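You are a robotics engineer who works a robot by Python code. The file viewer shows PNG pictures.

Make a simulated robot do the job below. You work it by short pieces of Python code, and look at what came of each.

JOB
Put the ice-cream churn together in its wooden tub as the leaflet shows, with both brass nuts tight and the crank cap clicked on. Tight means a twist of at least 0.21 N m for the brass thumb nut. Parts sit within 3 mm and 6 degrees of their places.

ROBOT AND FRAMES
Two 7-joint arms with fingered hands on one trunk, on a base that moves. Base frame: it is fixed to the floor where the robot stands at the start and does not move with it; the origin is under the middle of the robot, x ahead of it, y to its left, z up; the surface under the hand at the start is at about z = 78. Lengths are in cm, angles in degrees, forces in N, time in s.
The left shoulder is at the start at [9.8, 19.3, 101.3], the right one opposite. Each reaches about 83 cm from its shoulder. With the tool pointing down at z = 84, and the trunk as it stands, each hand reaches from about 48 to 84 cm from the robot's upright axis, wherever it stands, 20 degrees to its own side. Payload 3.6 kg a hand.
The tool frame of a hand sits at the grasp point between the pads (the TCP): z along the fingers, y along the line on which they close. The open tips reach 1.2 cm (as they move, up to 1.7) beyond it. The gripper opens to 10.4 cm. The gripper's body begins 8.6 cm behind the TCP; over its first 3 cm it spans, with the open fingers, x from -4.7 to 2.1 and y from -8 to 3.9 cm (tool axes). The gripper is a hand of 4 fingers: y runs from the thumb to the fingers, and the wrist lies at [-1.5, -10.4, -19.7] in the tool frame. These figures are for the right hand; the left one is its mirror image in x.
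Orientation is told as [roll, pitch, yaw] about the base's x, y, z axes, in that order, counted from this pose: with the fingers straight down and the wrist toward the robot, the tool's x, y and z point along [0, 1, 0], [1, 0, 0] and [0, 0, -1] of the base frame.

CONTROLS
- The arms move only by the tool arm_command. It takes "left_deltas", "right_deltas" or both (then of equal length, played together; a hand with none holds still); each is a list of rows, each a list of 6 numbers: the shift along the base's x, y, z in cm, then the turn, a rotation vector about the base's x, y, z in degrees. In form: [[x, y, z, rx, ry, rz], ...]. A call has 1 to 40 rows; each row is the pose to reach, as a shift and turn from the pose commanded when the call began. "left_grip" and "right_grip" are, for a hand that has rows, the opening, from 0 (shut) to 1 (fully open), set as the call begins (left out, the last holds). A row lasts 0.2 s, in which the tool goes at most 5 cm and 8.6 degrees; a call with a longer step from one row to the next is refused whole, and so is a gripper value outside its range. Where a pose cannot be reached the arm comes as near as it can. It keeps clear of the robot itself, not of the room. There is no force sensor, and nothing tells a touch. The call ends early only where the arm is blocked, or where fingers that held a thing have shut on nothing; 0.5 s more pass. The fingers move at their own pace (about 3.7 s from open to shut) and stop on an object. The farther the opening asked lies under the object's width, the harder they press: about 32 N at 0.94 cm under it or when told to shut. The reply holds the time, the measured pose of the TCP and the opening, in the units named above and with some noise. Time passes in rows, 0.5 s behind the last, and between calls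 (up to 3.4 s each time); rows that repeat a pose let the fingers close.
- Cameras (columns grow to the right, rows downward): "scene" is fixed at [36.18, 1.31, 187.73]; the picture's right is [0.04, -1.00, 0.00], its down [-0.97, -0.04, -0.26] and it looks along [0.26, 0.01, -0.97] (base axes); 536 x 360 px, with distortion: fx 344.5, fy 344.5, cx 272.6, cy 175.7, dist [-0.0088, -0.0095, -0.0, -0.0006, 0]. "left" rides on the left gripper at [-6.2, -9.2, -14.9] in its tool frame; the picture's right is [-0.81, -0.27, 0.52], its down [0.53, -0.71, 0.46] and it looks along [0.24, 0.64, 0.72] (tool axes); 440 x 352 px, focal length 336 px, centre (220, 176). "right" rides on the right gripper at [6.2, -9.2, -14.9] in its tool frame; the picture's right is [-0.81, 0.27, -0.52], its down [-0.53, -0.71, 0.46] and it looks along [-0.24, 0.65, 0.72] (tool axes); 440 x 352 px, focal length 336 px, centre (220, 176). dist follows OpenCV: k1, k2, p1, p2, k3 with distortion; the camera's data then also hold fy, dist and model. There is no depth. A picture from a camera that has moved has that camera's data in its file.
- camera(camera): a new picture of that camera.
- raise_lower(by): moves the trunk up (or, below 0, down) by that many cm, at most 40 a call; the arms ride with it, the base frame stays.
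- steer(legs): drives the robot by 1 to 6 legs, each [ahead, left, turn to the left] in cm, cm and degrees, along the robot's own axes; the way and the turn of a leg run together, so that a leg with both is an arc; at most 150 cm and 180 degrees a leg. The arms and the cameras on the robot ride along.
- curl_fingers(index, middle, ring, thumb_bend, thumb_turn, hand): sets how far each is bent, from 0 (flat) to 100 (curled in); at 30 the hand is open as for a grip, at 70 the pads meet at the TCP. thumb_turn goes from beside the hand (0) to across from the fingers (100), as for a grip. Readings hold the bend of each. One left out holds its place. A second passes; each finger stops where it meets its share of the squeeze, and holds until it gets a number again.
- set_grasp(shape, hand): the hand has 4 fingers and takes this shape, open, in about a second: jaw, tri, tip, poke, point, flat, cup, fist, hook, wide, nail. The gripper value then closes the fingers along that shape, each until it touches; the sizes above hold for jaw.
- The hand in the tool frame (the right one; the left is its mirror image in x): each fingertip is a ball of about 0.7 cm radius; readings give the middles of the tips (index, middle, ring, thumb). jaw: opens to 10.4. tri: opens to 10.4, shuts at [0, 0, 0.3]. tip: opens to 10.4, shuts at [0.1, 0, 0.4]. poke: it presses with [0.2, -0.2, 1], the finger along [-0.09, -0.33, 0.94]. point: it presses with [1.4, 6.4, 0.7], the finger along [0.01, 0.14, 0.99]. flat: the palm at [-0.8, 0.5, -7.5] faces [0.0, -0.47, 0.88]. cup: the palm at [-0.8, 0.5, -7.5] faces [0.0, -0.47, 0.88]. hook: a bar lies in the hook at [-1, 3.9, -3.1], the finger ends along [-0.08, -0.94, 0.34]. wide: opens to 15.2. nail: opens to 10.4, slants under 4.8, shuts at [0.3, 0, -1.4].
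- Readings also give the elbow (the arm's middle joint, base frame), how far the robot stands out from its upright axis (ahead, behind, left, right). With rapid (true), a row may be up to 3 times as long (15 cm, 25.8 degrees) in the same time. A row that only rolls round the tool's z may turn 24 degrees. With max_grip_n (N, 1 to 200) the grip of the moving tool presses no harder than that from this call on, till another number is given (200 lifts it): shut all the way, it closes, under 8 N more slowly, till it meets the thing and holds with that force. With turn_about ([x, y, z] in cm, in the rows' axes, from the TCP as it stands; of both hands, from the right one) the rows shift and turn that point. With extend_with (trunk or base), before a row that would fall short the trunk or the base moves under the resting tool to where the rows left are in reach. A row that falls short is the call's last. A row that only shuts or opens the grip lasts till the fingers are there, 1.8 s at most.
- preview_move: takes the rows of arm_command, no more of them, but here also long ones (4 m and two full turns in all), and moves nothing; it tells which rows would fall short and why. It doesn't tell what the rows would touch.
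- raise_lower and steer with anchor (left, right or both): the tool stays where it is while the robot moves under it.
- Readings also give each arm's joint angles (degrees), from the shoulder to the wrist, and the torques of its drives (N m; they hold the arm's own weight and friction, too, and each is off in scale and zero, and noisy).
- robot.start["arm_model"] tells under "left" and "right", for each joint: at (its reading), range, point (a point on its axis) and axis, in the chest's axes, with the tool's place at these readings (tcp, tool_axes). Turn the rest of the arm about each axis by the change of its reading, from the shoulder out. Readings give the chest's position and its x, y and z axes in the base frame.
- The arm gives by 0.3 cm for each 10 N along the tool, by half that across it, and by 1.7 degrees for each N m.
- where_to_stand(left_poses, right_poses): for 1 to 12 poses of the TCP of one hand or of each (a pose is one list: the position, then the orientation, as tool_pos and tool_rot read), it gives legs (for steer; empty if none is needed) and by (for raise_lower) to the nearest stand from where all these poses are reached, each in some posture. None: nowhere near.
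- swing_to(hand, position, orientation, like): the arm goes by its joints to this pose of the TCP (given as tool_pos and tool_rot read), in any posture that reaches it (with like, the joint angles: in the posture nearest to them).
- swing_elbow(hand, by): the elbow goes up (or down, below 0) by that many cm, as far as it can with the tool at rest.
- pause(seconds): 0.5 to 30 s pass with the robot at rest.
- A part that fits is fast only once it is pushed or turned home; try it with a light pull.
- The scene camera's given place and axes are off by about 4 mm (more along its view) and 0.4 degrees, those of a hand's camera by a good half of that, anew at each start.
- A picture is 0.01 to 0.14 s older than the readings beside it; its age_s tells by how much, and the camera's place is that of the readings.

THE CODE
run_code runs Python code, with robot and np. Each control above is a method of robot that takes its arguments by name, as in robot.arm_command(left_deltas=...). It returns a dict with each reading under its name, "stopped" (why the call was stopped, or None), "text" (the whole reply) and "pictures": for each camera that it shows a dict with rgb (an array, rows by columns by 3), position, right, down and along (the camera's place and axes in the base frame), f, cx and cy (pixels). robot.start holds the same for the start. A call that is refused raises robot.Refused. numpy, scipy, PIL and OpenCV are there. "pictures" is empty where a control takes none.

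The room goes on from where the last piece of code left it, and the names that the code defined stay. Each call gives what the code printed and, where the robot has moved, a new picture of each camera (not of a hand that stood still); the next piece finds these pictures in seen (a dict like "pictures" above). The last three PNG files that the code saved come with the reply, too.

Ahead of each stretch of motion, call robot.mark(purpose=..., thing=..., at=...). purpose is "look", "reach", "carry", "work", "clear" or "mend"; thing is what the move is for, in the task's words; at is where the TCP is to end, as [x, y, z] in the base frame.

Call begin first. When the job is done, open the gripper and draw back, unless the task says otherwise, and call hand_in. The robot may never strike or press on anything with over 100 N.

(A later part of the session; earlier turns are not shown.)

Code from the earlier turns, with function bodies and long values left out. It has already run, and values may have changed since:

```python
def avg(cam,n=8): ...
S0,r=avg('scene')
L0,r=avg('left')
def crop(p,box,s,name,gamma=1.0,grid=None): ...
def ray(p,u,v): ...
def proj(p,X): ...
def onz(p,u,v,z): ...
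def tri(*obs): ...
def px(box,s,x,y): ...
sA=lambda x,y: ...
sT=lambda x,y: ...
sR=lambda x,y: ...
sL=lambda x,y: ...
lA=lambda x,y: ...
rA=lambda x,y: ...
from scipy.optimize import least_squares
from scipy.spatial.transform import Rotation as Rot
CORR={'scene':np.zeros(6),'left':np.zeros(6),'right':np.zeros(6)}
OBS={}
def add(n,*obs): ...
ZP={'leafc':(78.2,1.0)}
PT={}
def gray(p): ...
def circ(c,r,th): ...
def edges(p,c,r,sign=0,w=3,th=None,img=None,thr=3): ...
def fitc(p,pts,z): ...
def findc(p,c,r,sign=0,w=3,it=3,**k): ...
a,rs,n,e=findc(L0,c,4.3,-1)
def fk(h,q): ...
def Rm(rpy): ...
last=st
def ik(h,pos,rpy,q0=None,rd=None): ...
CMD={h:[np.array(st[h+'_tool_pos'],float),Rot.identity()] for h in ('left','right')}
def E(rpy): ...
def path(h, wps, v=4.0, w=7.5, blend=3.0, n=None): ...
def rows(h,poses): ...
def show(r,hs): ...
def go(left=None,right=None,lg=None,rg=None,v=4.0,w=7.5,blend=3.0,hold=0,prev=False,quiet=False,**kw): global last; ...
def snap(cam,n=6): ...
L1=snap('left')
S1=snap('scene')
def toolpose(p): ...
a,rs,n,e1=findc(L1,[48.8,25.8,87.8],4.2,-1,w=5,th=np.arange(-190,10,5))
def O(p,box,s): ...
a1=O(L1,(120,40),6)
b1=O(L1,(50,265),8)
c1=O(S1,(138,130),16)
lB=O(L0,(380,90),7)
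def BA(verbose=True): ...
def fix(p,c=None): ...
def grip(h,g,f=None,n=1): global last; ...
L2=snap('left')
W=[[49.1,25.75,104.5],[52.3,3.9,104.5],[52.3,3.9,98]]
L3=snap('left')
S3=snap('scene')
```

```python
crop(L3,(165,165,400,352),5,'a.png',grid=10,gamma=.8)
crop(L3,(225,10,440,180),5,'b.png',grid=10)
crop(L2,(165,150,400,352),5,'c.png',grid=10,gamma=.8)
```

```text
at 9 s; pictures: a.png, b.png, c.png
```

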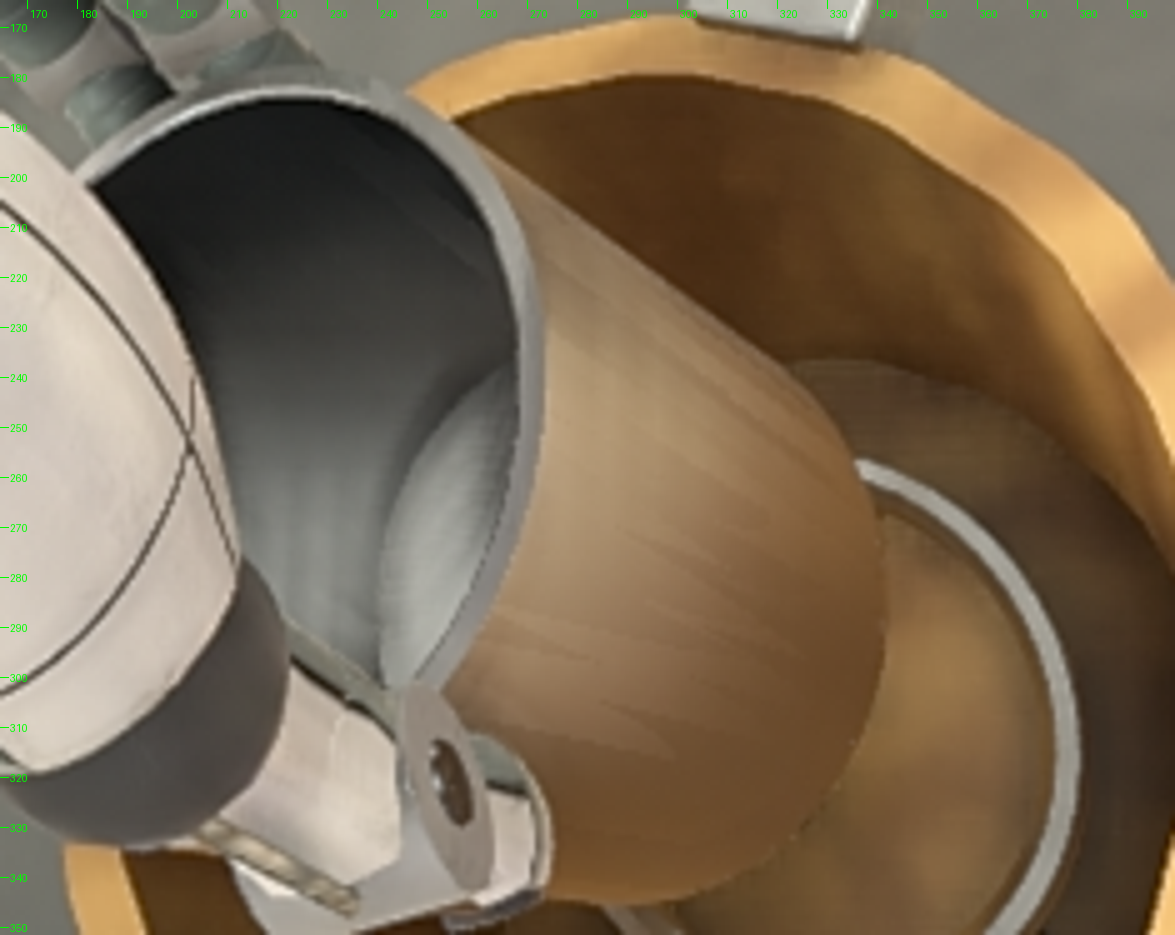

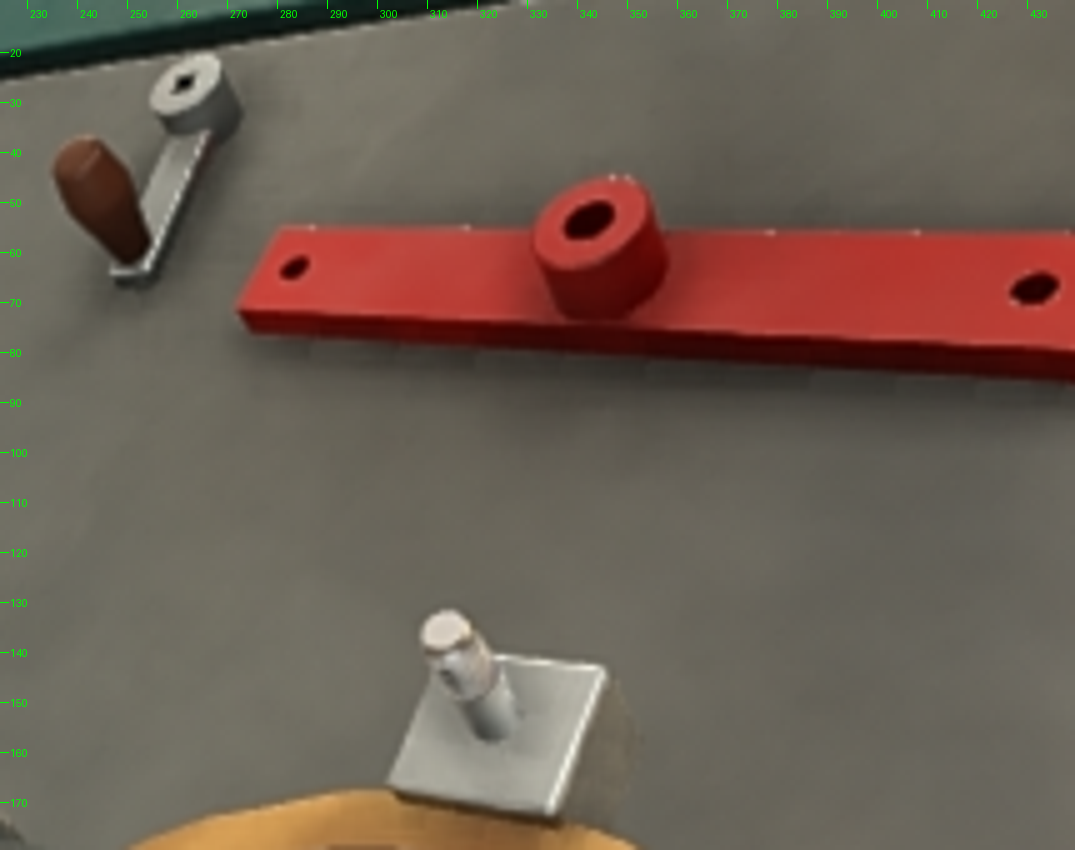

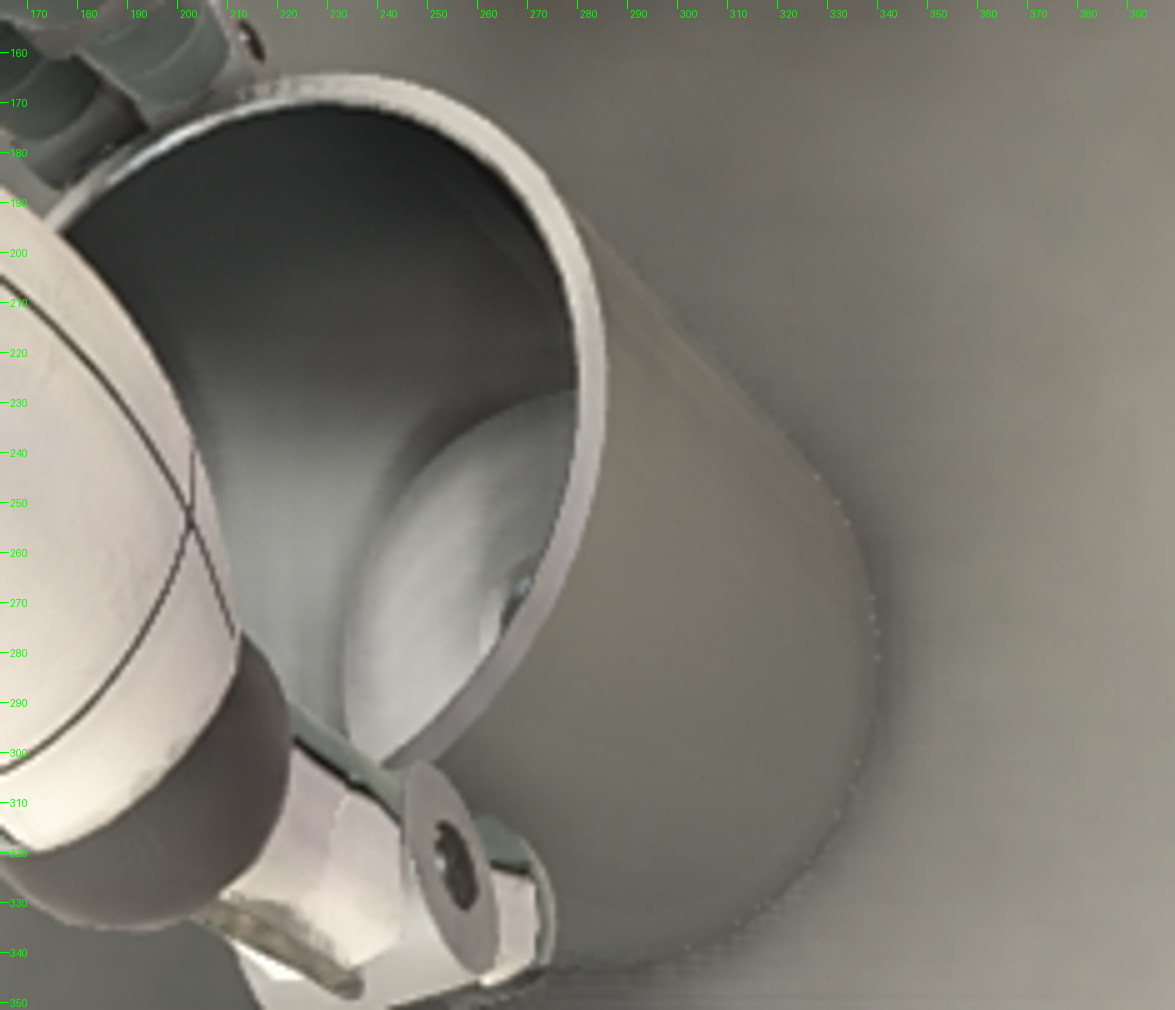

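```python
a3=O(L3,(165,165),5);b3=O(L3,(225,10),5);c2=O(L2,(165,150),5)
add('crank',b3(184,83));add('bfar',b3(294,268));add('bmid',b3(589,220));add('bcr',b3(280,227));add('bcl',b3(236,309));add('bnear',b3(1034,288),sR(212,891))
add('knob',b3(77,153))
add('studR',b3(446,629),sT(827,590));add('lugR1',b3(607,667),sT(861,659));add('lugR2',b3(553,815),sT(775,658));add('lugR3',b3(386,785),sT(775,561))
BA()
def fit3(p,sets,c0,tilt0=(0,0)):
    # sets: (pts, r, h along axis) ; returns centre at h=0 and axis
    q=fix(p)
    def res(x):
        ax=np.array([x[3],x[4],1.]);ax/=np.linalg.norm(ax);out=[]
        for pts,r,h in sets:
            c=x[:3]+h*ax
            for u,v in pts:
                o,d=ray(q,u,v);X=o+d*((c-o)@ax)/(d@ax);out.append(np.linalg.norm(X-c)-r)
        return np.array(out)
    s=least_squares(res,list(c0)+list(tilt0),loss='soft_l1',f_scale=.03)
    ax=np.array([s.x[3],s.x[4],1.]);ax/=np.linalg.norm(ax)
    return s.x[:3],ax,np.abs(s.fun).mean().round(3)
P_=lambda f,L:[f(*q)[1:] for q in L]
in2=P_(c2,[(60,233),(130,173),(220,123),(330,102),(440,130),(520,200),(565,290),(579,400),(565,510),(527,610),(470,685),(383,766)])
bo2=P_(c2,[(850,522),(871,590),(878,650),(872,720),(850,795),(815,853),(745,920),(688,948),(600,967)])
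print(fit3(L2,[(in2,3.9,10),(bo2,4.2,0)],[49,25.6,77.8]))
in3=P_(a3,[(90,190),(160,137),(230,106),(300,97),(380,117),(450,172),(495,245),(517,330),(520,420),(505,510),(470,595),(415,677)])
bo3=P_(a3,[(830,415),(860,470),(881,540),(887,620),(875,700),(845,770),(795,835),(720,885),(620,905)])
c,ax,rs=fit3(L3,[(in3,3.9,10),(bo3,4.2,0)],[52,4,89]);print(c,ax*100,rs,c+10*ax)
rg3=P_(a3,[(860,458),(930,485),(1000,545),(1050,625),(1078,720),(1078,800),(1055,880),(1020,932)])
ri3=P_(a3,[(865,475),(930,508),(990,565),(1033,640),(1055,720),(1053,800),(1030,870),(987,930)])
for z in (79,79.5,80,80.5): print(z,fitc(L3,rg3,z),fitc(L3,ri3,z),findc(S1,[52.2,3.9,z],5.05,-1)[:3])
```

```text
nutR [73.54 37.28 80.03] [0.41 0.32 0.63] [0.0, 0.0]
bc1 [76.74 35.94 78.06] [0.44 0.31 0.65] [0.2, 0.3]
bc2 [62.13 32.22 77.65] [0.37 0.3  0.8 ] [0.0, 0.0]
socket0 [49.16 25.66 78.95] [0.3  0.29 1.25] [0.1, 0.1]
studL [51.86 14.04 93.85] [0.17 0.16 0.27] [0.1, 0.1, 0.1]
lug1 [53.24 15.22 91.19] [0.18 0.17 0.28] [0.5, 0.6, 0.1]
lug2 [50.6  15.1  91.14] [0.17 0.17 0.28] [0.4, 0.4, 0.2]
cap [69.93  3.91 79.14] [0.28 0.2  0.37] [0.0, 0.4, 0.4]
lid [ 96.11 -12.67  80.27] [0.52 0.25 0.52] [0.1, 0.1]
crank [ 78.75 -33.72  79.71] [0.42 0.37 0.52] [0.2, 0.3, 0.2]
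knob [ 78.04 -27.4   82.88] [0.4  0.31 0.47] [0.3, 0.5, 0.3]
bfar [ 71.2  -26.23  78.89] [0.35 0.3  0.51] [0.0, 0.1, 0.0]
bmid [ 61.1  -25.67  81.  ] [0.26 0.29 0.47] [0.2, 0.2, 0.1]
bcr [ 72.6  -27.98  78.79] [0.36 0.32 0.52] [0.1, 0.1, 0.1]
bcl [ 72.57 -24.68  78.89] [0.36 0.29 0.51] [0.2, 0.4, 0.1]
leafc [84.54 -1.22 78.35] [0.36 0.21 0.39] [0.0, 0.5, 0.2, 0.2]
leafi [84.98 -0.34 78.93] [0.37 0.21 0.39] [0.1, 0.3, 0.4]
leafn [86.3   5.95 82.32] [0.36 0.2  0.37] [0.3, 0.5, 0.3, 0.3]
leafh [86.12  9.85 82.3 ] [0.4  0.21 0.4 ] [0.2, 0.2]
lug3 [50.74 12.61 91.17] [0.17 0.18 0.29] [0.2, 0.2]
nutL [72.36 41.6  80.2 ] [0.35 0.28 0.42] [0.1, 0.1]
studLb [51.9  14.05 91.35] [0.18 0.17 0.29] [0.4, 0.4]
bnear [ 51.05 -24.92  79.21] [0.22 0.33 0.53] [0.3, 0.4]
studR [52.57 -6.18 93.63] [0.22 0.21 0.43] [0.2, 0.4]
lugR1 [51.21 -7.27 91.25] [0.21 0.22 0.47] [0.2, 0.2]
lugR2 [51.18 -4.86 91.02] [0.22 0.21 0.52] [0.2, 0.3]
lugR3 [53.92 -4.8  90.99] [0.23 0.2  0.48] [0.1, 0.2]
{'scene': array([ 0.07,  0.22,  0.41, -0.56, -0.09, -0.16]), 'left': array([-0.  , -0.33, -0.03,  0.14, -0.05, -0.01]), 'right': array([-0.01, -0.01,  0.42, -0.06,  0.04,  0.08])} 16.910862677665072
(array([49.41, 25.51, 77.6 ]), array([-0.02,  0.  ,  1.  ]), np.float64(0.017))
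[52.57  3.7  88.26] [ 4.75  6.62 99.67] 0.018 [53.05  4.36 98.23]
79 (array([52.63,  3.93,  5.18]), 0.015, 8) (array([52.72,  3.96,  4.89]), 0.009, 8) (array([52.44,  4.01,  5.11]), 0.002, 60)
79.5 (array([52.46,  3.94,  5.11]), 0.015, 8) (array([52.55,  3.97,  4.81]), 0.008, 8) (array([52.37,  4.  ,  5.08]), 0.001, 60)
80 (array([52.3 ,  3.96,  5.03]), 0.015, 8) (array([52.39,  3.98,  4.74]), 0.008, 8) (array([52.29,  3.98,  5.06]), 0.001, 60)
80.5 (array([52.13,  3.97,  4.96]), 0.015, 8) (array([52.22,  3.99,  4.67]), 0.008, 8) (array([52.22,  3.97,  5.04]), 0.002, 60)
at 9 s; pictures: none, as the robot has not moved
```

```python
robot.mark(purpose='carry',thing='can',at=[51.65,3.55,88.4])
go(left=[[51.65,3.55,90.0,3.6,-3.0,-40]],v=2,lg=0,max_grip_n=22)
L4=snap('left');S4=snap('scene');print(toolpose(L4))
crop(L4,(165,165,400,352),5,'a.png',grid=10,gamma=.8)
crop(S4,(215,150,315,250),9,'b.png',grid=10)
```

```text
t 10.7 stopped None chest [8.24, -0.02, 102.5]
left [51.66, 3.5, 89.98] [3.3, -3.1, -40.1] cmd [51.65  3.55 90.  ] open 7.7 bend [42.0, 40.0, 100.0, 41.0, 99.0] 
  tips [[-0.93, 4.21, 0.38], [1.03, 4.67, 0.31], [2.47, -0.42, -6.59], [-0.03, -4.49, 0.2]] 
  q [119.0, 39.4, -64.6, 120.0, 67.6, -80.5, 36.1] tq [11.11, 0.0, 5.39, -0.45, -0.77, 0.93, 0.18]
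(array([51.65,  3.43, 89.9 ]), array([  3.36,  -3.15, -40.17]))
at 11 s; pictures: scene, left, a.png, b.png
```

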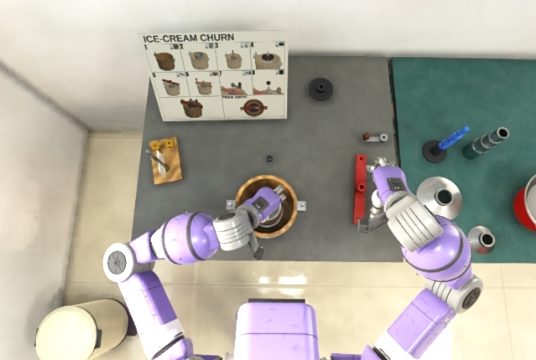

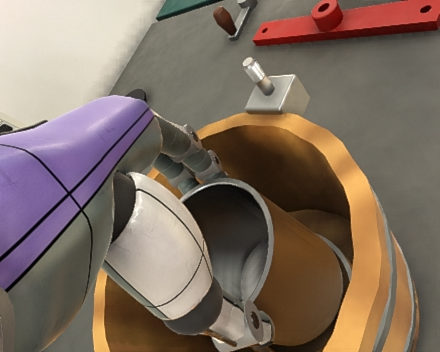

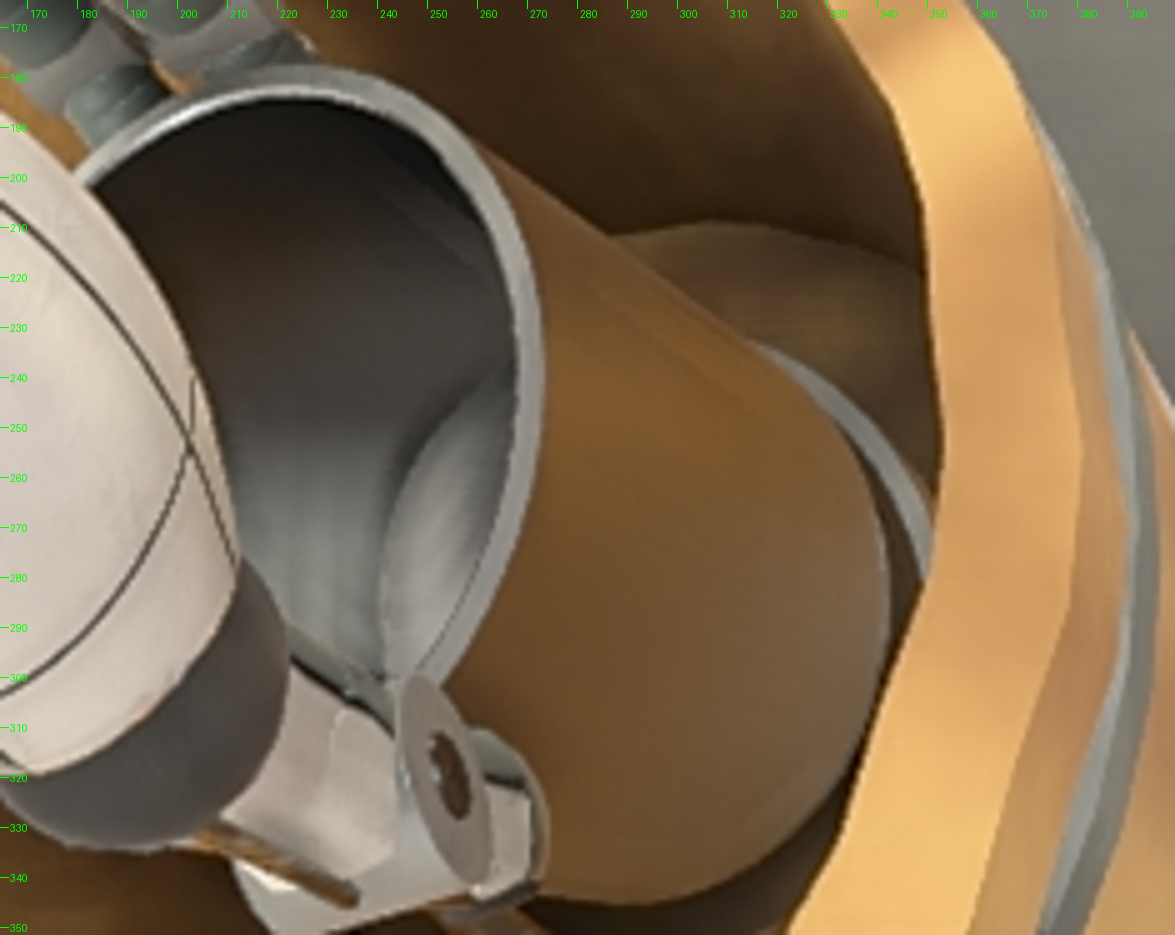

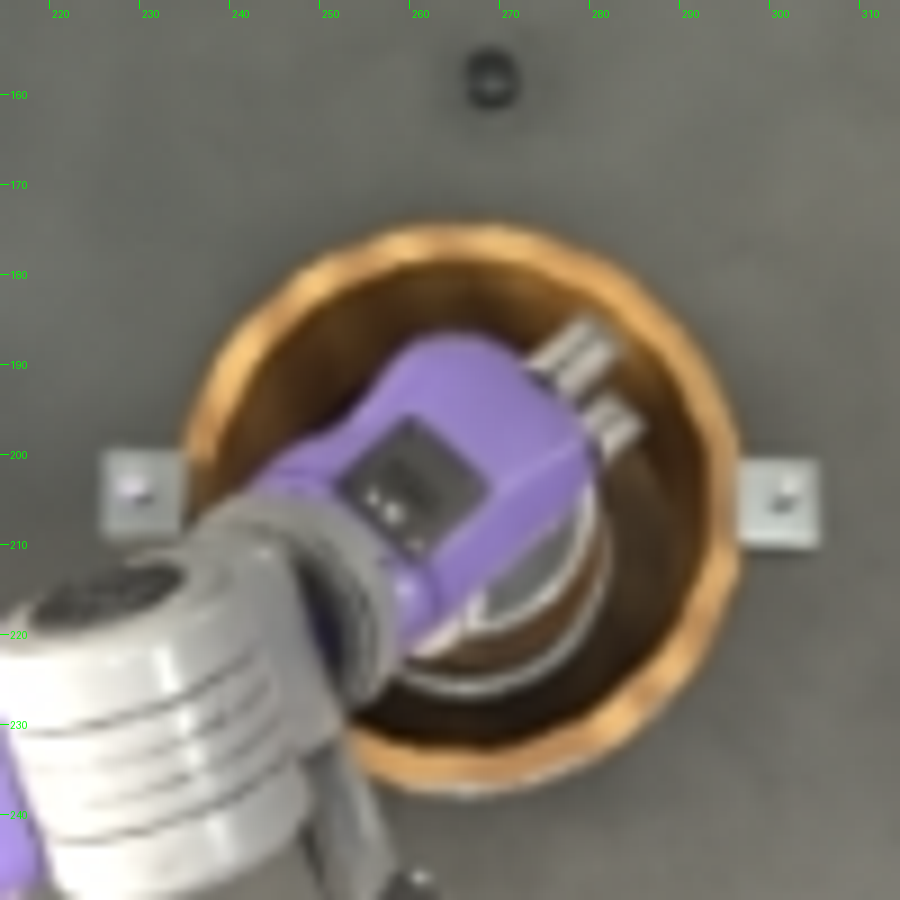

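```python
a4=O(L4,(165,165),5)
bo4=P_(a4,[(832,415),(863,470),(884,540),(890,620),(878,700),(847,770),(797,835),(720,886),(620,906)])
c,ax,rs=fit3(L4,[(in3,3.9,10),(bo4,4.2,0)],[52,4,81]);print(c,ax*100,rs,c+10*ax)
for n in ['studR','lugR2','lugR3','bmid']: print(n,proj(fix(L4),PT[n]))
print('ring pts r',[np.linalg.norm(onz(fix(L4),*a4(*q)[1:],80)[:2]-[52.3,3.97]).round(2) for q in [(790,352),(860,410),(910,475),(830,405),(885,480),(920,560)]])
s4=O(S4,(215,150),9)
print('rim pts',[(onz(fix(S4),*s4(*q)[1:],90.3)[:2]-[52.3,3.97]).round(2) for q in [(591,505),(577,560),(540,607),(482,630)]],[np.linalg.norm(onz(fix(S4),*s4(*q)[1:],90.3)[:2]-[52.3,3.97]).round(2) for q in [(591,505),(577,560),(540,607),(482,630)]])
crop(L4,(230,45,330,125),8,'a.png',grid=10)
```

```text
[52.54  3.47 80.36] [-2.54  5.71 99.8 ] 0.017 [52.29  4.04 90.34]
studR [[248.57  60.29]]
lugR2 [[280.9  108.58]]
lugR3 [[245.21 108.58]]
bmid [[323.58   5.98]]
ring pts r [np.float64(5.03), np.float64(4.94), np.float64(4.94), np.float64(4.69), np.float64(4.59), np.float64(4.59)]
rim pts [array([ 0.06, -4.1 ]), array([-1.71, -3.73]), array([-3.24, -2.63]), array([-4.04, -0.85])] [np.float64(4.1), np.float64(4.1), np.float64(4.17), np.float64(4.12)]
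at 11 s; pictures: a.png
```

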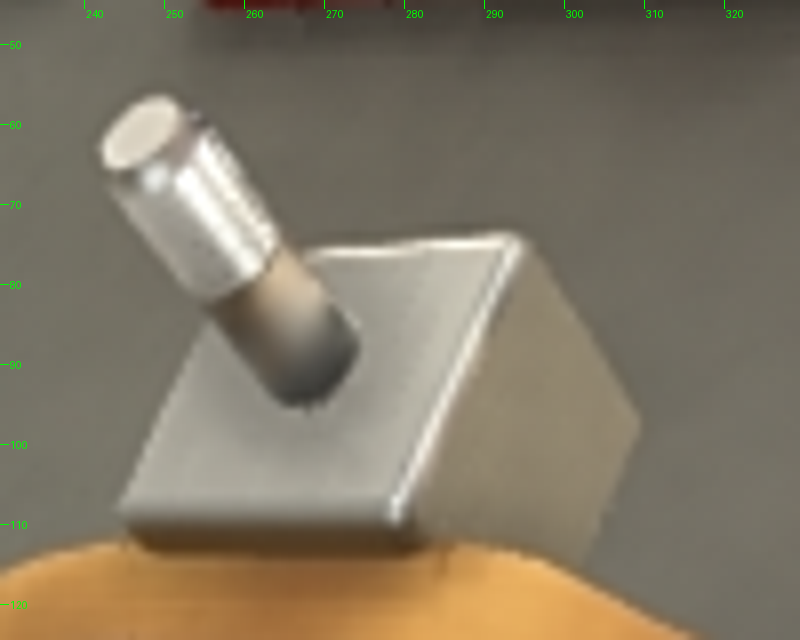

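```python
def turned(h,rv): return list((Rot.from_rotvec(rv,degrees=True)*CMD[h][1]).as_euler('xyz',degrees=True))
b4=O(L4,(230,45),8)
add('studR',b4(141,133));add('lugR1',b4(517,235));add('lugR2',b4(395,515));add('lugR3',b4(115,512));add('studRb',b4(314,362),b3(497,720))
o=turned('left',[3.2,0.9,0])
go(left=[[51.62,3.5,89.8]+o,[51.62,3.5,88.45]+o],v=.7,w=2,blend=0)
L5=snap('left');S5=snap('scene');print(toolpose(L5))
crop(L5,(165,165,400,352),5,'a.png',grid=10,gamma=.8)
crop(S5,(215,150,315,250),9,'b.png',grid=10)
```

```text
t 12.0 stopped None chest [8.24, -0.02, 102.49]
left [51.61, 3.43, 88.4] [5.5, -0.2, -40.2] cmd [51.62  3.5  88.45] open 7.7 bend [42.0, 40.0, 100.0, 41.0, 99.0] 
  tips [[-0.93, 4.21, 0.38], [1.03, 4.67, 0.31], [2.47, -0.42, -6.59], [-0.03, -4.49, 0.2]] 
  q [118.9, 37.8, -66.7, 119.3, 66.0, -82.5, 35.8] tq [11.25, 0.3, 5.35, 0.17, -0.87, 0.85, 0.17]
(array([51.73,  3.44, 88.39]), array([  5.54,  -0.43, -40.28]))
at 12 s; pictures: scene, left, a.png, b.png
```

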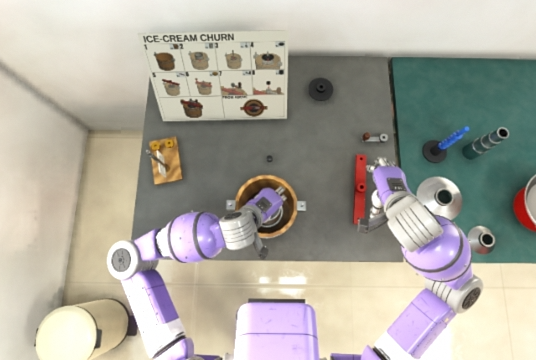

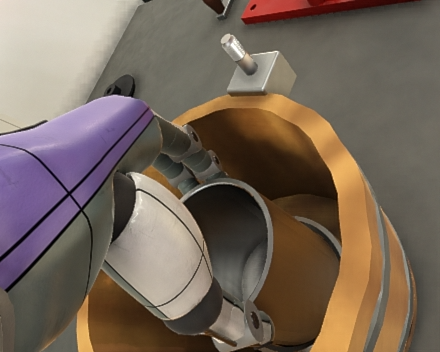

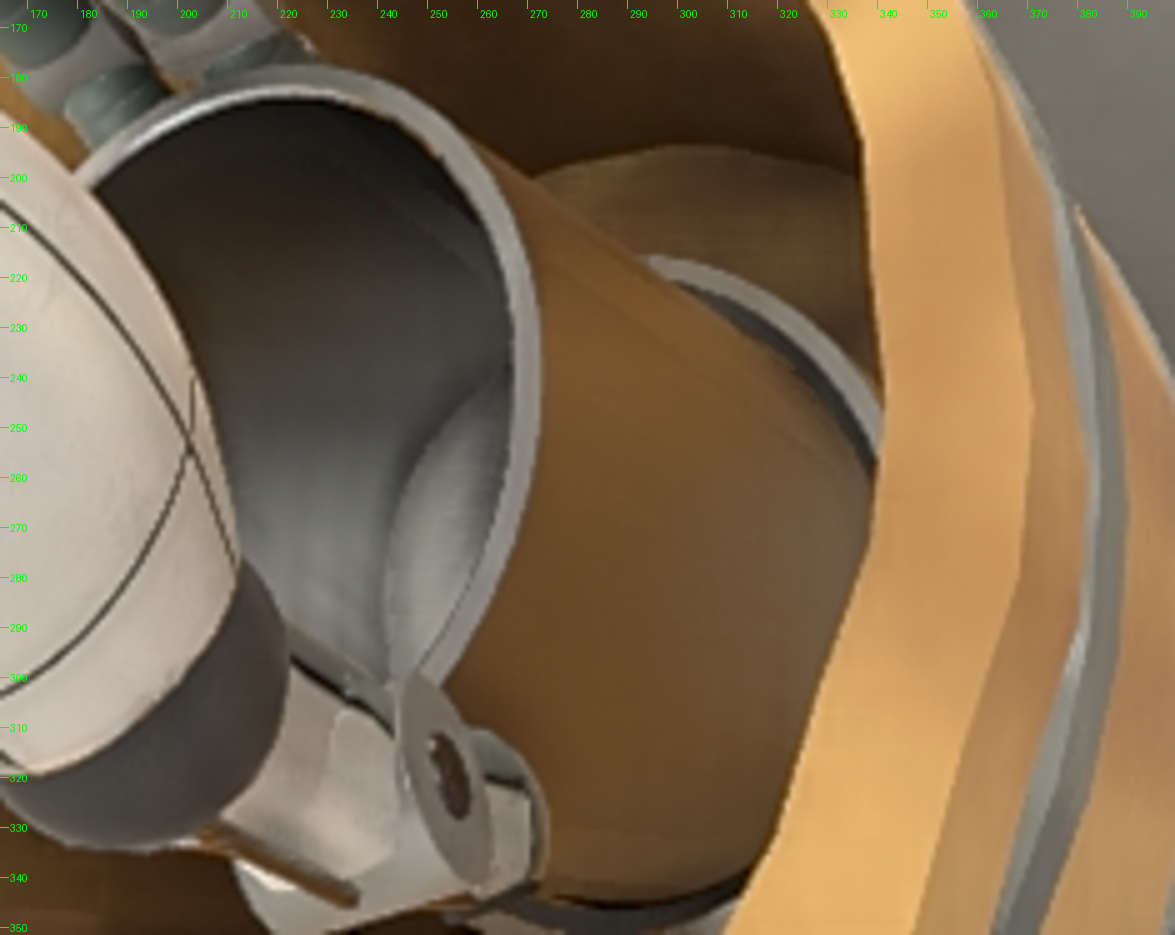

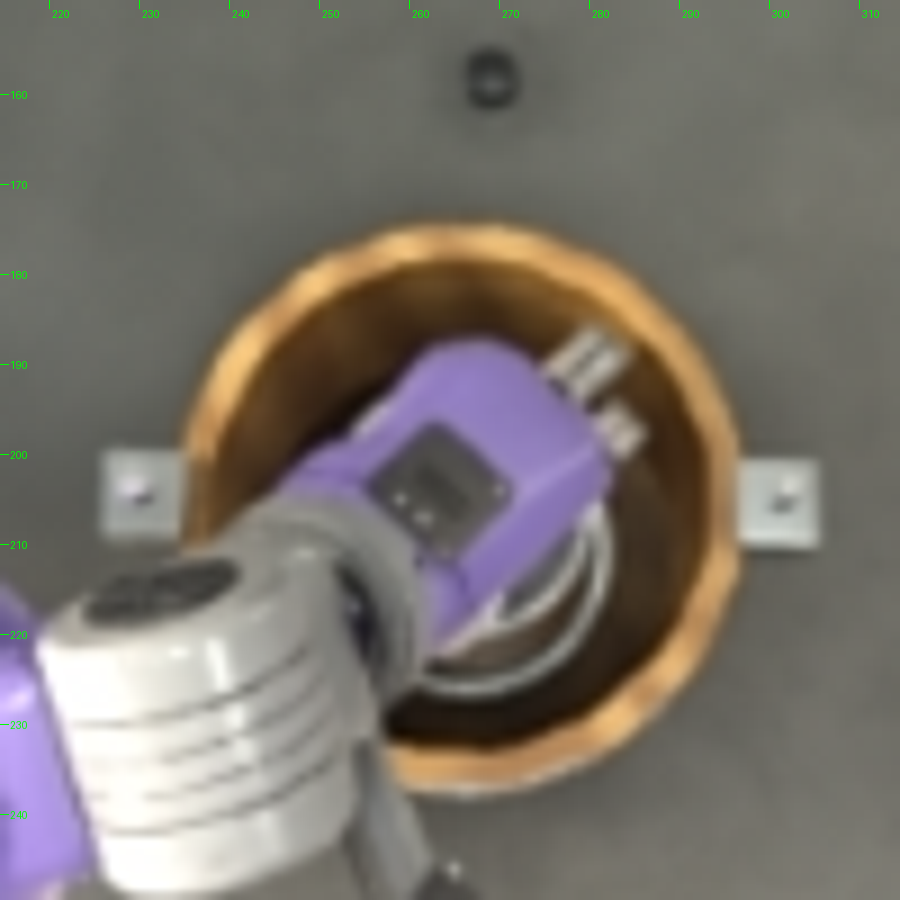

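```python
a5=O(L5,(165,165),5)
C=np.array([52.27,3.95])
for z in (78,78.5,79,79.5):
    print(z,[np.linalg.norm(onz(fix(L5),*a5(*q)[1:],z)[:2]-C).round(2) for q in [(540,176),(600,154),(700,144),(800,160),(855,176)]],[np.linalg.norm(onz(fix(L3),*a3(*q)[1:],z)[:2]-C).round(2) for q in [(840,357),(930,376),(1020,410),(1120,495)]])
print('rim inner',[np.linalg.norm(onz(fix(L3),*a3(*q)[1:],90.8)[:2]-C).round(2) for q in [(520,92),(650,74),(820,97),(900,137),(1000,200),(1060,268),(1140,380)]])
print('ring',[np.linalg.norm(onz(fix(L5),*a5(*q)[1:],80)[:2]-C).round(2) for q in [(660,254),(750,278),(820,335),(875,403),(690,285),(760,320),(830,395),(870,455),(640,933),(720,912)]])
print(fit3(L5,[(in3,3.9,10),(bo4,4.2,0)],[52,4,79]))
```

```text
78 [np.float64(7.81), np.float64(7.79), np.float64(7.63), np.float64(7.45), np.float64(7.42)] [np.float64(7.6), np.float64(7.47), np.float64(7.5), np.float64(7.35)]
78.5 [np.float64(7.5), np.float64(7.51), np.float64(7.42), np.float64(7.31), np.float64(7.31)] [np.float64(7.43), np.float64(7.34), np.float64(7.41), np.float64(7.31)]
79 [np.float64(7.2), np.float64(7.24), np.float64(7.21), np.float64(7.17), np.float64(7.21)] [np.float64(7.26), np.float64(7.22), np.float64(7.33), np.float64(7.27)]
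79.5 [np.float64(6.9), np.float64(6.99), np.float64(7.02), np.float64(7.04), np.float64(7.12)] [np.float64(7.1), np.float64(7.1), np.float64(7.25), np.float64(7.24)]
rim inner [np.float64(7.85), np.float64(7.85), np.float64(7.94), np.float64(7.89), np.float64(7.98), np.float64(7.93), np.float64(8.02)]
ring [np.float64(4.98), np.float64(4.98), np.float64(4.85), np.float64(4.83), np.float64(4.58), np.float64(4.5), np.float64(4.38), np.float64(4.44), np.float64(4.62), np.float64(4.62)]
(array([52.5 ,  4.05, 78.86]), array([-0.01, -0.  ,  1.  ]), np.float64(0.017))
at 12 s; pictures: none, as the robot has not moved
```

```python
go(left=[[51.52,3.45,88.15]],v=.5)
robot.mark(purpose='clear',thing='can',at=[51.8,3.7,100])
grip('left',0.92)
go(left=[[51.6,3.5,92],[52,4,101,0,0,-30]],v=3)
L6=snap('left');S6=snap('scene');print(toolpose(L6))
crop(L6,(165,165,440,352),4,'a.png',grid=10,gamma=.8)
print('holder',tri((fix(L1),*b1(500,508)[1:]),(fix(S1),*c1(432,590)[1:])))
for z in (94,95,96,97,98): print(z,onz(fix(S1),*c1(150,340)[1:],z))
for z in (78,78.5,79): print(z,onz(fix(S1),*c1(460,612)[1:],z),onz(fix(L0),*lA(183,688)[1:],z))
```

```text
t 12.5 stopped None chest [8.21, -0.02, 102.5]
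left [51.53, 3.43, 88.42] [5.6, -0.4, -40.2] cmd [51.52  3.45 88.15] open 7.7 bend [42.0, 40.0, 100.0, 41.0, 99.0] 
  tips [[-0.93, 4.21, 0.38], [1.03, 4.67, 0.31], [2.47, -0.42, -6.59], [0.12, -4.45, 0.26]] 
  q [118.7, 37.7, -66.8, 119.4, 65.6, -82.5, 36.0] tq [9.9, -0.45, 4.0, -0.1, 0.07, 0.42, 0.14]
t 13.9 stopped None chest [8.23, -0.02, 102.5]
left [51.61, 3.43, 88.11] [5.5, -0.2, -40.2] cmd [51.52  3.45 88.15] open 9.69 bend [32.0, 33.0, 96.0, 32.0, 98.0] 
  tips [[-0.91, 5.59, 0.39], [0.85, 5.48, 0.44], [2.46, -0.62, -5.59], [0.02, -5.48, 0.35]] 
  q [118.5, 37.8, -66.9, 119.5, 65.5, -82.3, 36.0] tq [10.82, 0.04, 4.76, -0.39, -0.49, 0.65, 0.14]
t 15.6 stopped None chest [8.23, -0.02, 102.5]
left [51.9, 3.86, 101.09] [0.1, -0.2, -30.1] cmd [ 52.   4. 101.] open 9.67 bend [32.0, 33.0, 95.0, 33.0, 98.0] 
  tips [[-0.91, 5.59, 0.39], [0.85, 5.48, 0.44], [2.46, -0.62, -5.59], [0.02, -5.48, 0.35]] 
  q [132.6, 33.0, -59.0, 108.2, 78.7, -94.2, 42.3] tq [11.13, 0.0, 4.33, -1.26, -0.44, 0.57, 0.14]
(array([ 52.02,   3.89, 100.86]), array([ -0.08,  -0.25, -30.01]))
holder (array([65.01, 37.28, 81.02]), [0.03, 0.03])
94 [65.88 38.5  94.  ]
95 [65.56 38.1  95.  ]
96 [65.24 37.7  96.  ]
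97 [64.92 37.3  97.  ]
98 [64.6 36.9 98. ]
78 [65.39 37.7  78.  ] [65.76 37.94 78.  ]
78.5 [65.26 37.53 78.5 ] [65.47 37.73 78.5 ]
79 [65.12 37.36 79.  ] [65.18 37.53 79.  ]
at 16 s; pictures: scene, left, a.png
```

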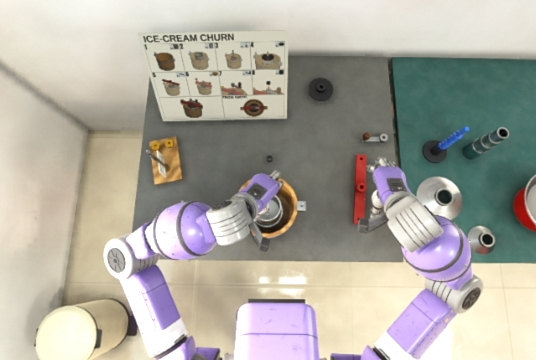

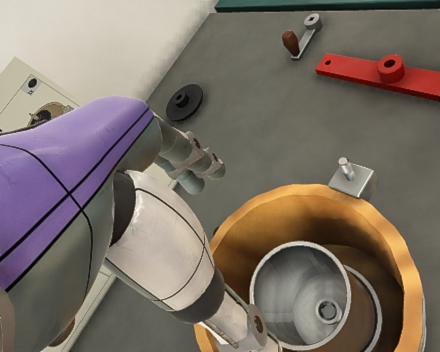

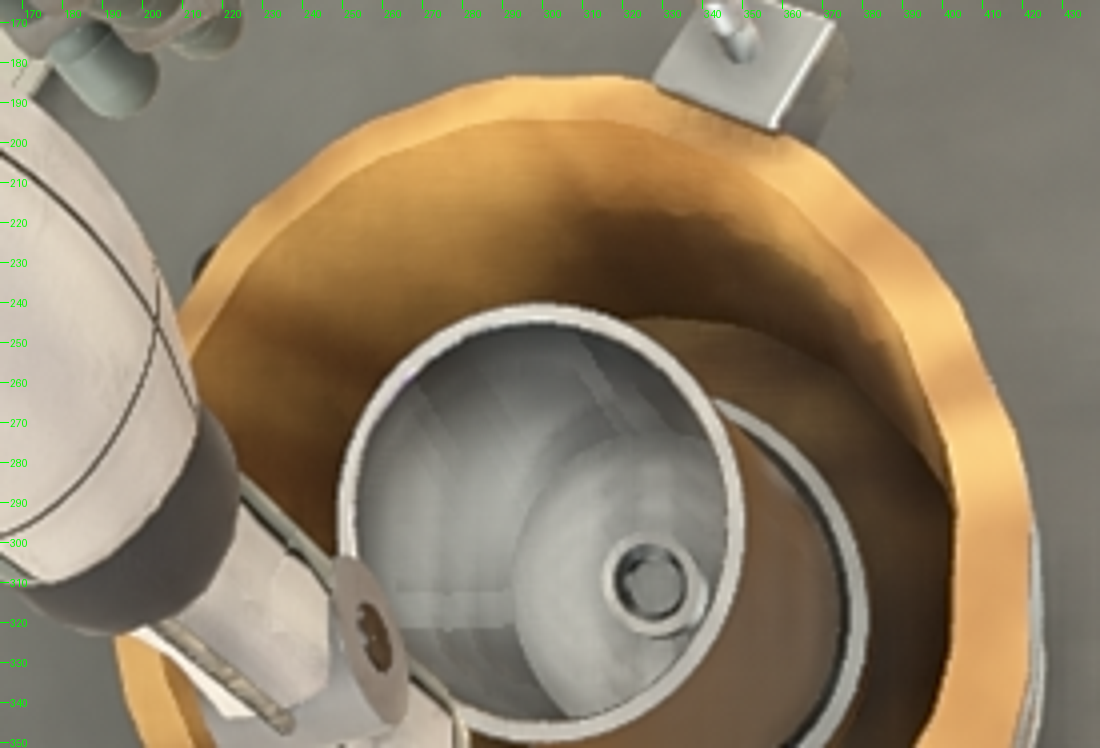

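```python
crop(L6,(150,0,440,210),4,'b.png',grid=10,gamma=.7)
robot.mark(purpose='reach',thing='dasher',at=[65,37.3,96])
go(left=[[58,19,102,0,0,-13]],v=3.5,lg=0.6)
L7=snap('left',12);S7=snap('scene',12)
crop(L7,(90,0,330,170),5,'a.png',grid=10)
crop(S7,(220,160,315,245),10,'c.png',grid=10)
print('can',findc(S7,[52.3,4,88.8],4.3,-1)[:3],findc(L6,[52.3,4,88.8],4.2,-1)[:3],'sock',findc(L6,[52.3,4,80],.9,1)[:3],findc(S7,[52.3,4,80],.9,1,w=1.5)[:3])
print('tub',findc(S7,[52,4,90.8],9,-1)[:3],findc(S1,[52,4,90.8],9,-1)[:3])
```

```text
t 17.3 stopped None chest [8.22, -0.02, 102.5]
left [58.08, 19.02, 101.92] [-0.3, 0.0, -13.1] cmd [ 58.  19. 102.] open 6.04 bend [46.0, 47.0, 95.0, 47.0, 99.0] 
  tips [[-0.96, 3.85, 0.44], [0.93, 3.84, 0.43], [2.46, -0.62, -5.59], [0.02, -3.9, 0.32]] 
  q [132.2, 47.3, -57.8, 98.4, 76.3, -95.0, 33.8] tq [10.57, -1.34, 4.42, -1.04, -0.31, 0.65, 0.14]
can (array([52.33,  3.92,  4.31]), 0.028, 59) (array([52.29,  4.03,  4.26]), 0.007, 47) sock (array([52.28,  4.04,  0.92]), 0.005, 60) (array([52.41,  3.92,  0.9 ]), 0.03, 60)
tub (array([52.2 ,  3.97,  8.94]), 0.033, 55) (array([52.19,  3.96,  8.95]), 0.032, 55)
at 17 s; pictures: scene, left, b.png, a.png, c.png
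```

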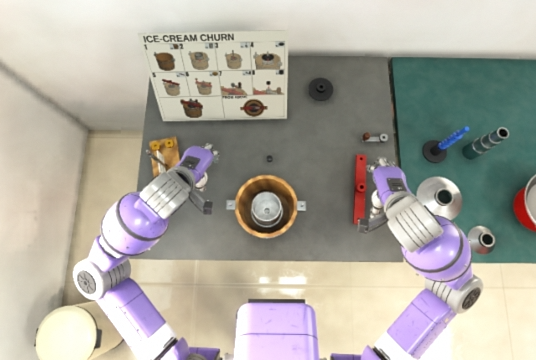

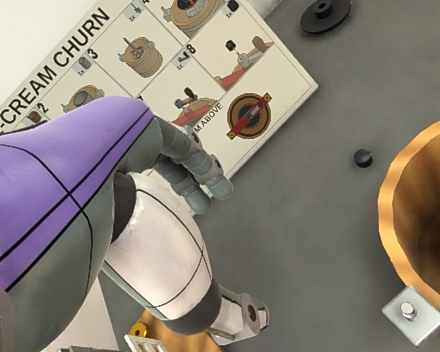

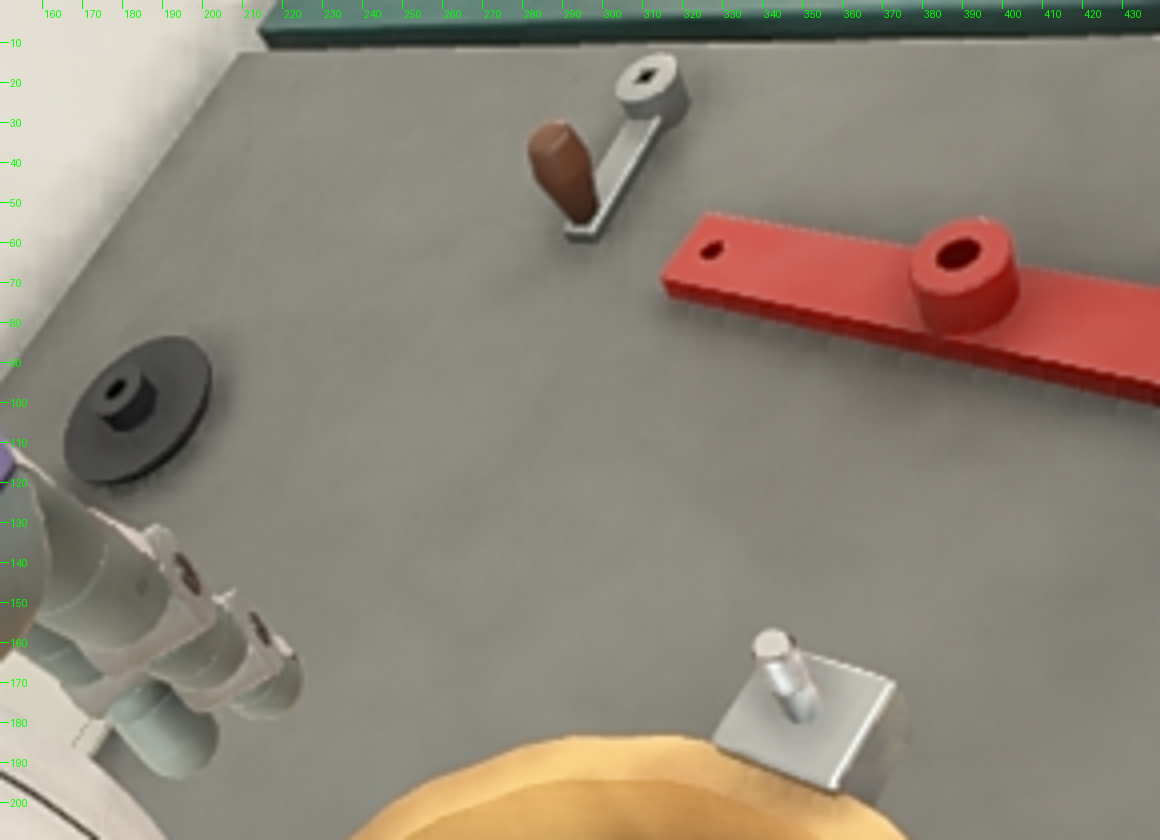

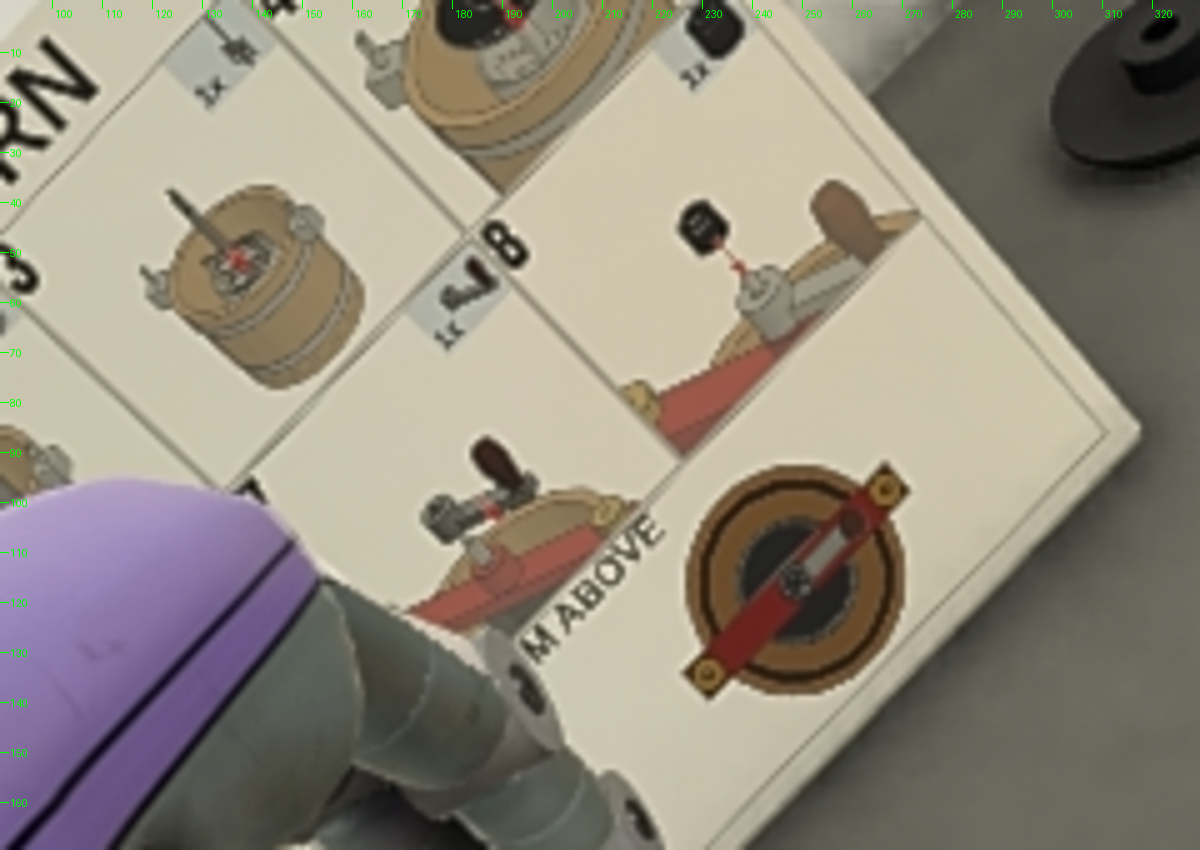

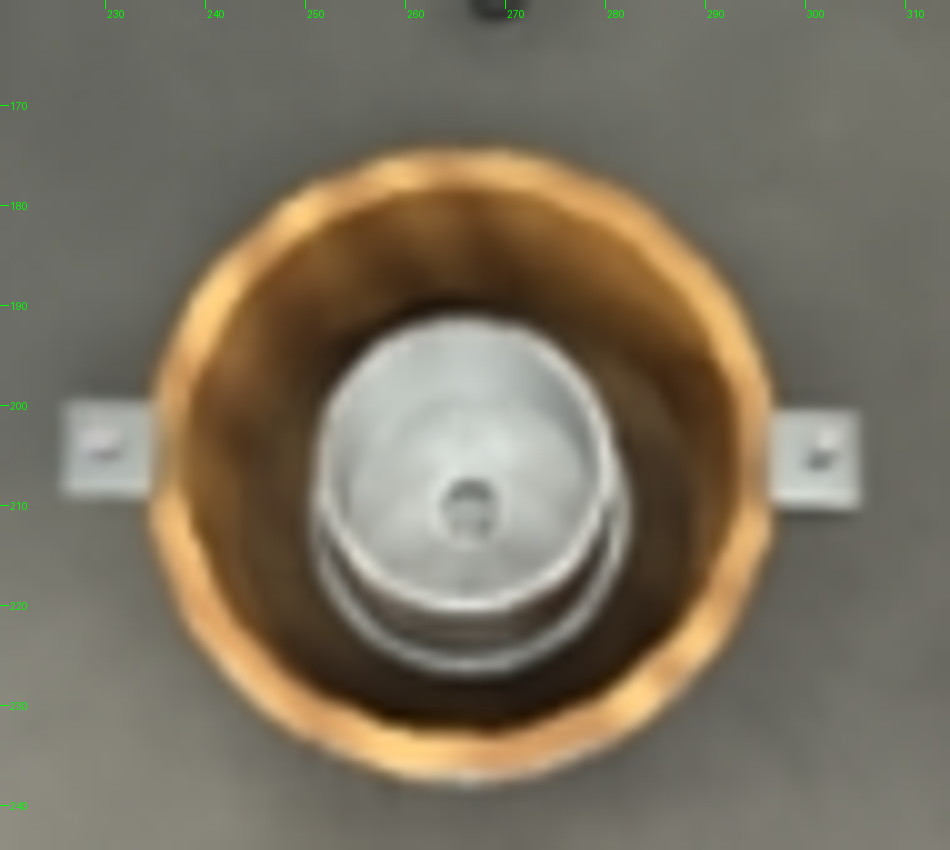

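```python
b6=O(L6,(150,0),4);a7=O(L7,(90,0),5)
add('crank',b6(646,76));add('bfar',b6(711,250));add('bmid',b6(958,254));add('lid',b6(116,389),a7(1158,28));add('studR',b6(773,644));add('lugR1',b6(895,683));add('lugR2',b6(835,789));add('lugR3',b6(712,744));add('studRb',b6(802,707))
add('leafi',a7(1108,432));add('leafc',a7(1142,428));add('leafn',a7(883,489));add('leafh',a7(796,581))
A=onz(fix(S1),*c1(305,328)[1:],88);B=onz(fix(S1),*c1(350,688)[1:],88);print(A,B,np.degrees(np.arctan2(*(A-B)[1::-1])))
go(left=[[65,37.3,101,0,0,12]],v=3.5,lg=0.5)
L8=snap('left');print(toolpose(L8))
crop(L8,(180,170,340,352),6,'a.png',grid=10)
crop(L7,(340,140,440,352),5,'b.png',grid=10)
```

```text
[68.16 37.98 88.  ] [61.15 36.24 88.  ] 13.986836306802033
t 19.2 stopped None chest [8.34, -0.06, 102.38]
left [65.05, 37.0, 100.91] [-0.2, 0.0, 11.9] cmd [ 65.   37.3 101. ] open 5.15 bend [50.0, 50.0, 95.0, 50.0, 100.0] 
  tips [[-0.9, 3.28, 0.44], [0.85, 3.26, 0.4], [2.46, -0.62, -5.59], [0.0, -3.32, 0.33]] 
  q [133.7, 51.7, -60.9, 73.1, 64.7, -91.1, 26.6] tq [11.1, -0.96, 3.84, 0.95, -0.44, 0.83, 0.16]
(array([ 65.12,  37.32, 100.94]), array([-0.1 , -0.15, 11.77]))
at 19 s; pictures: scene, left, a.png, b.png
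```

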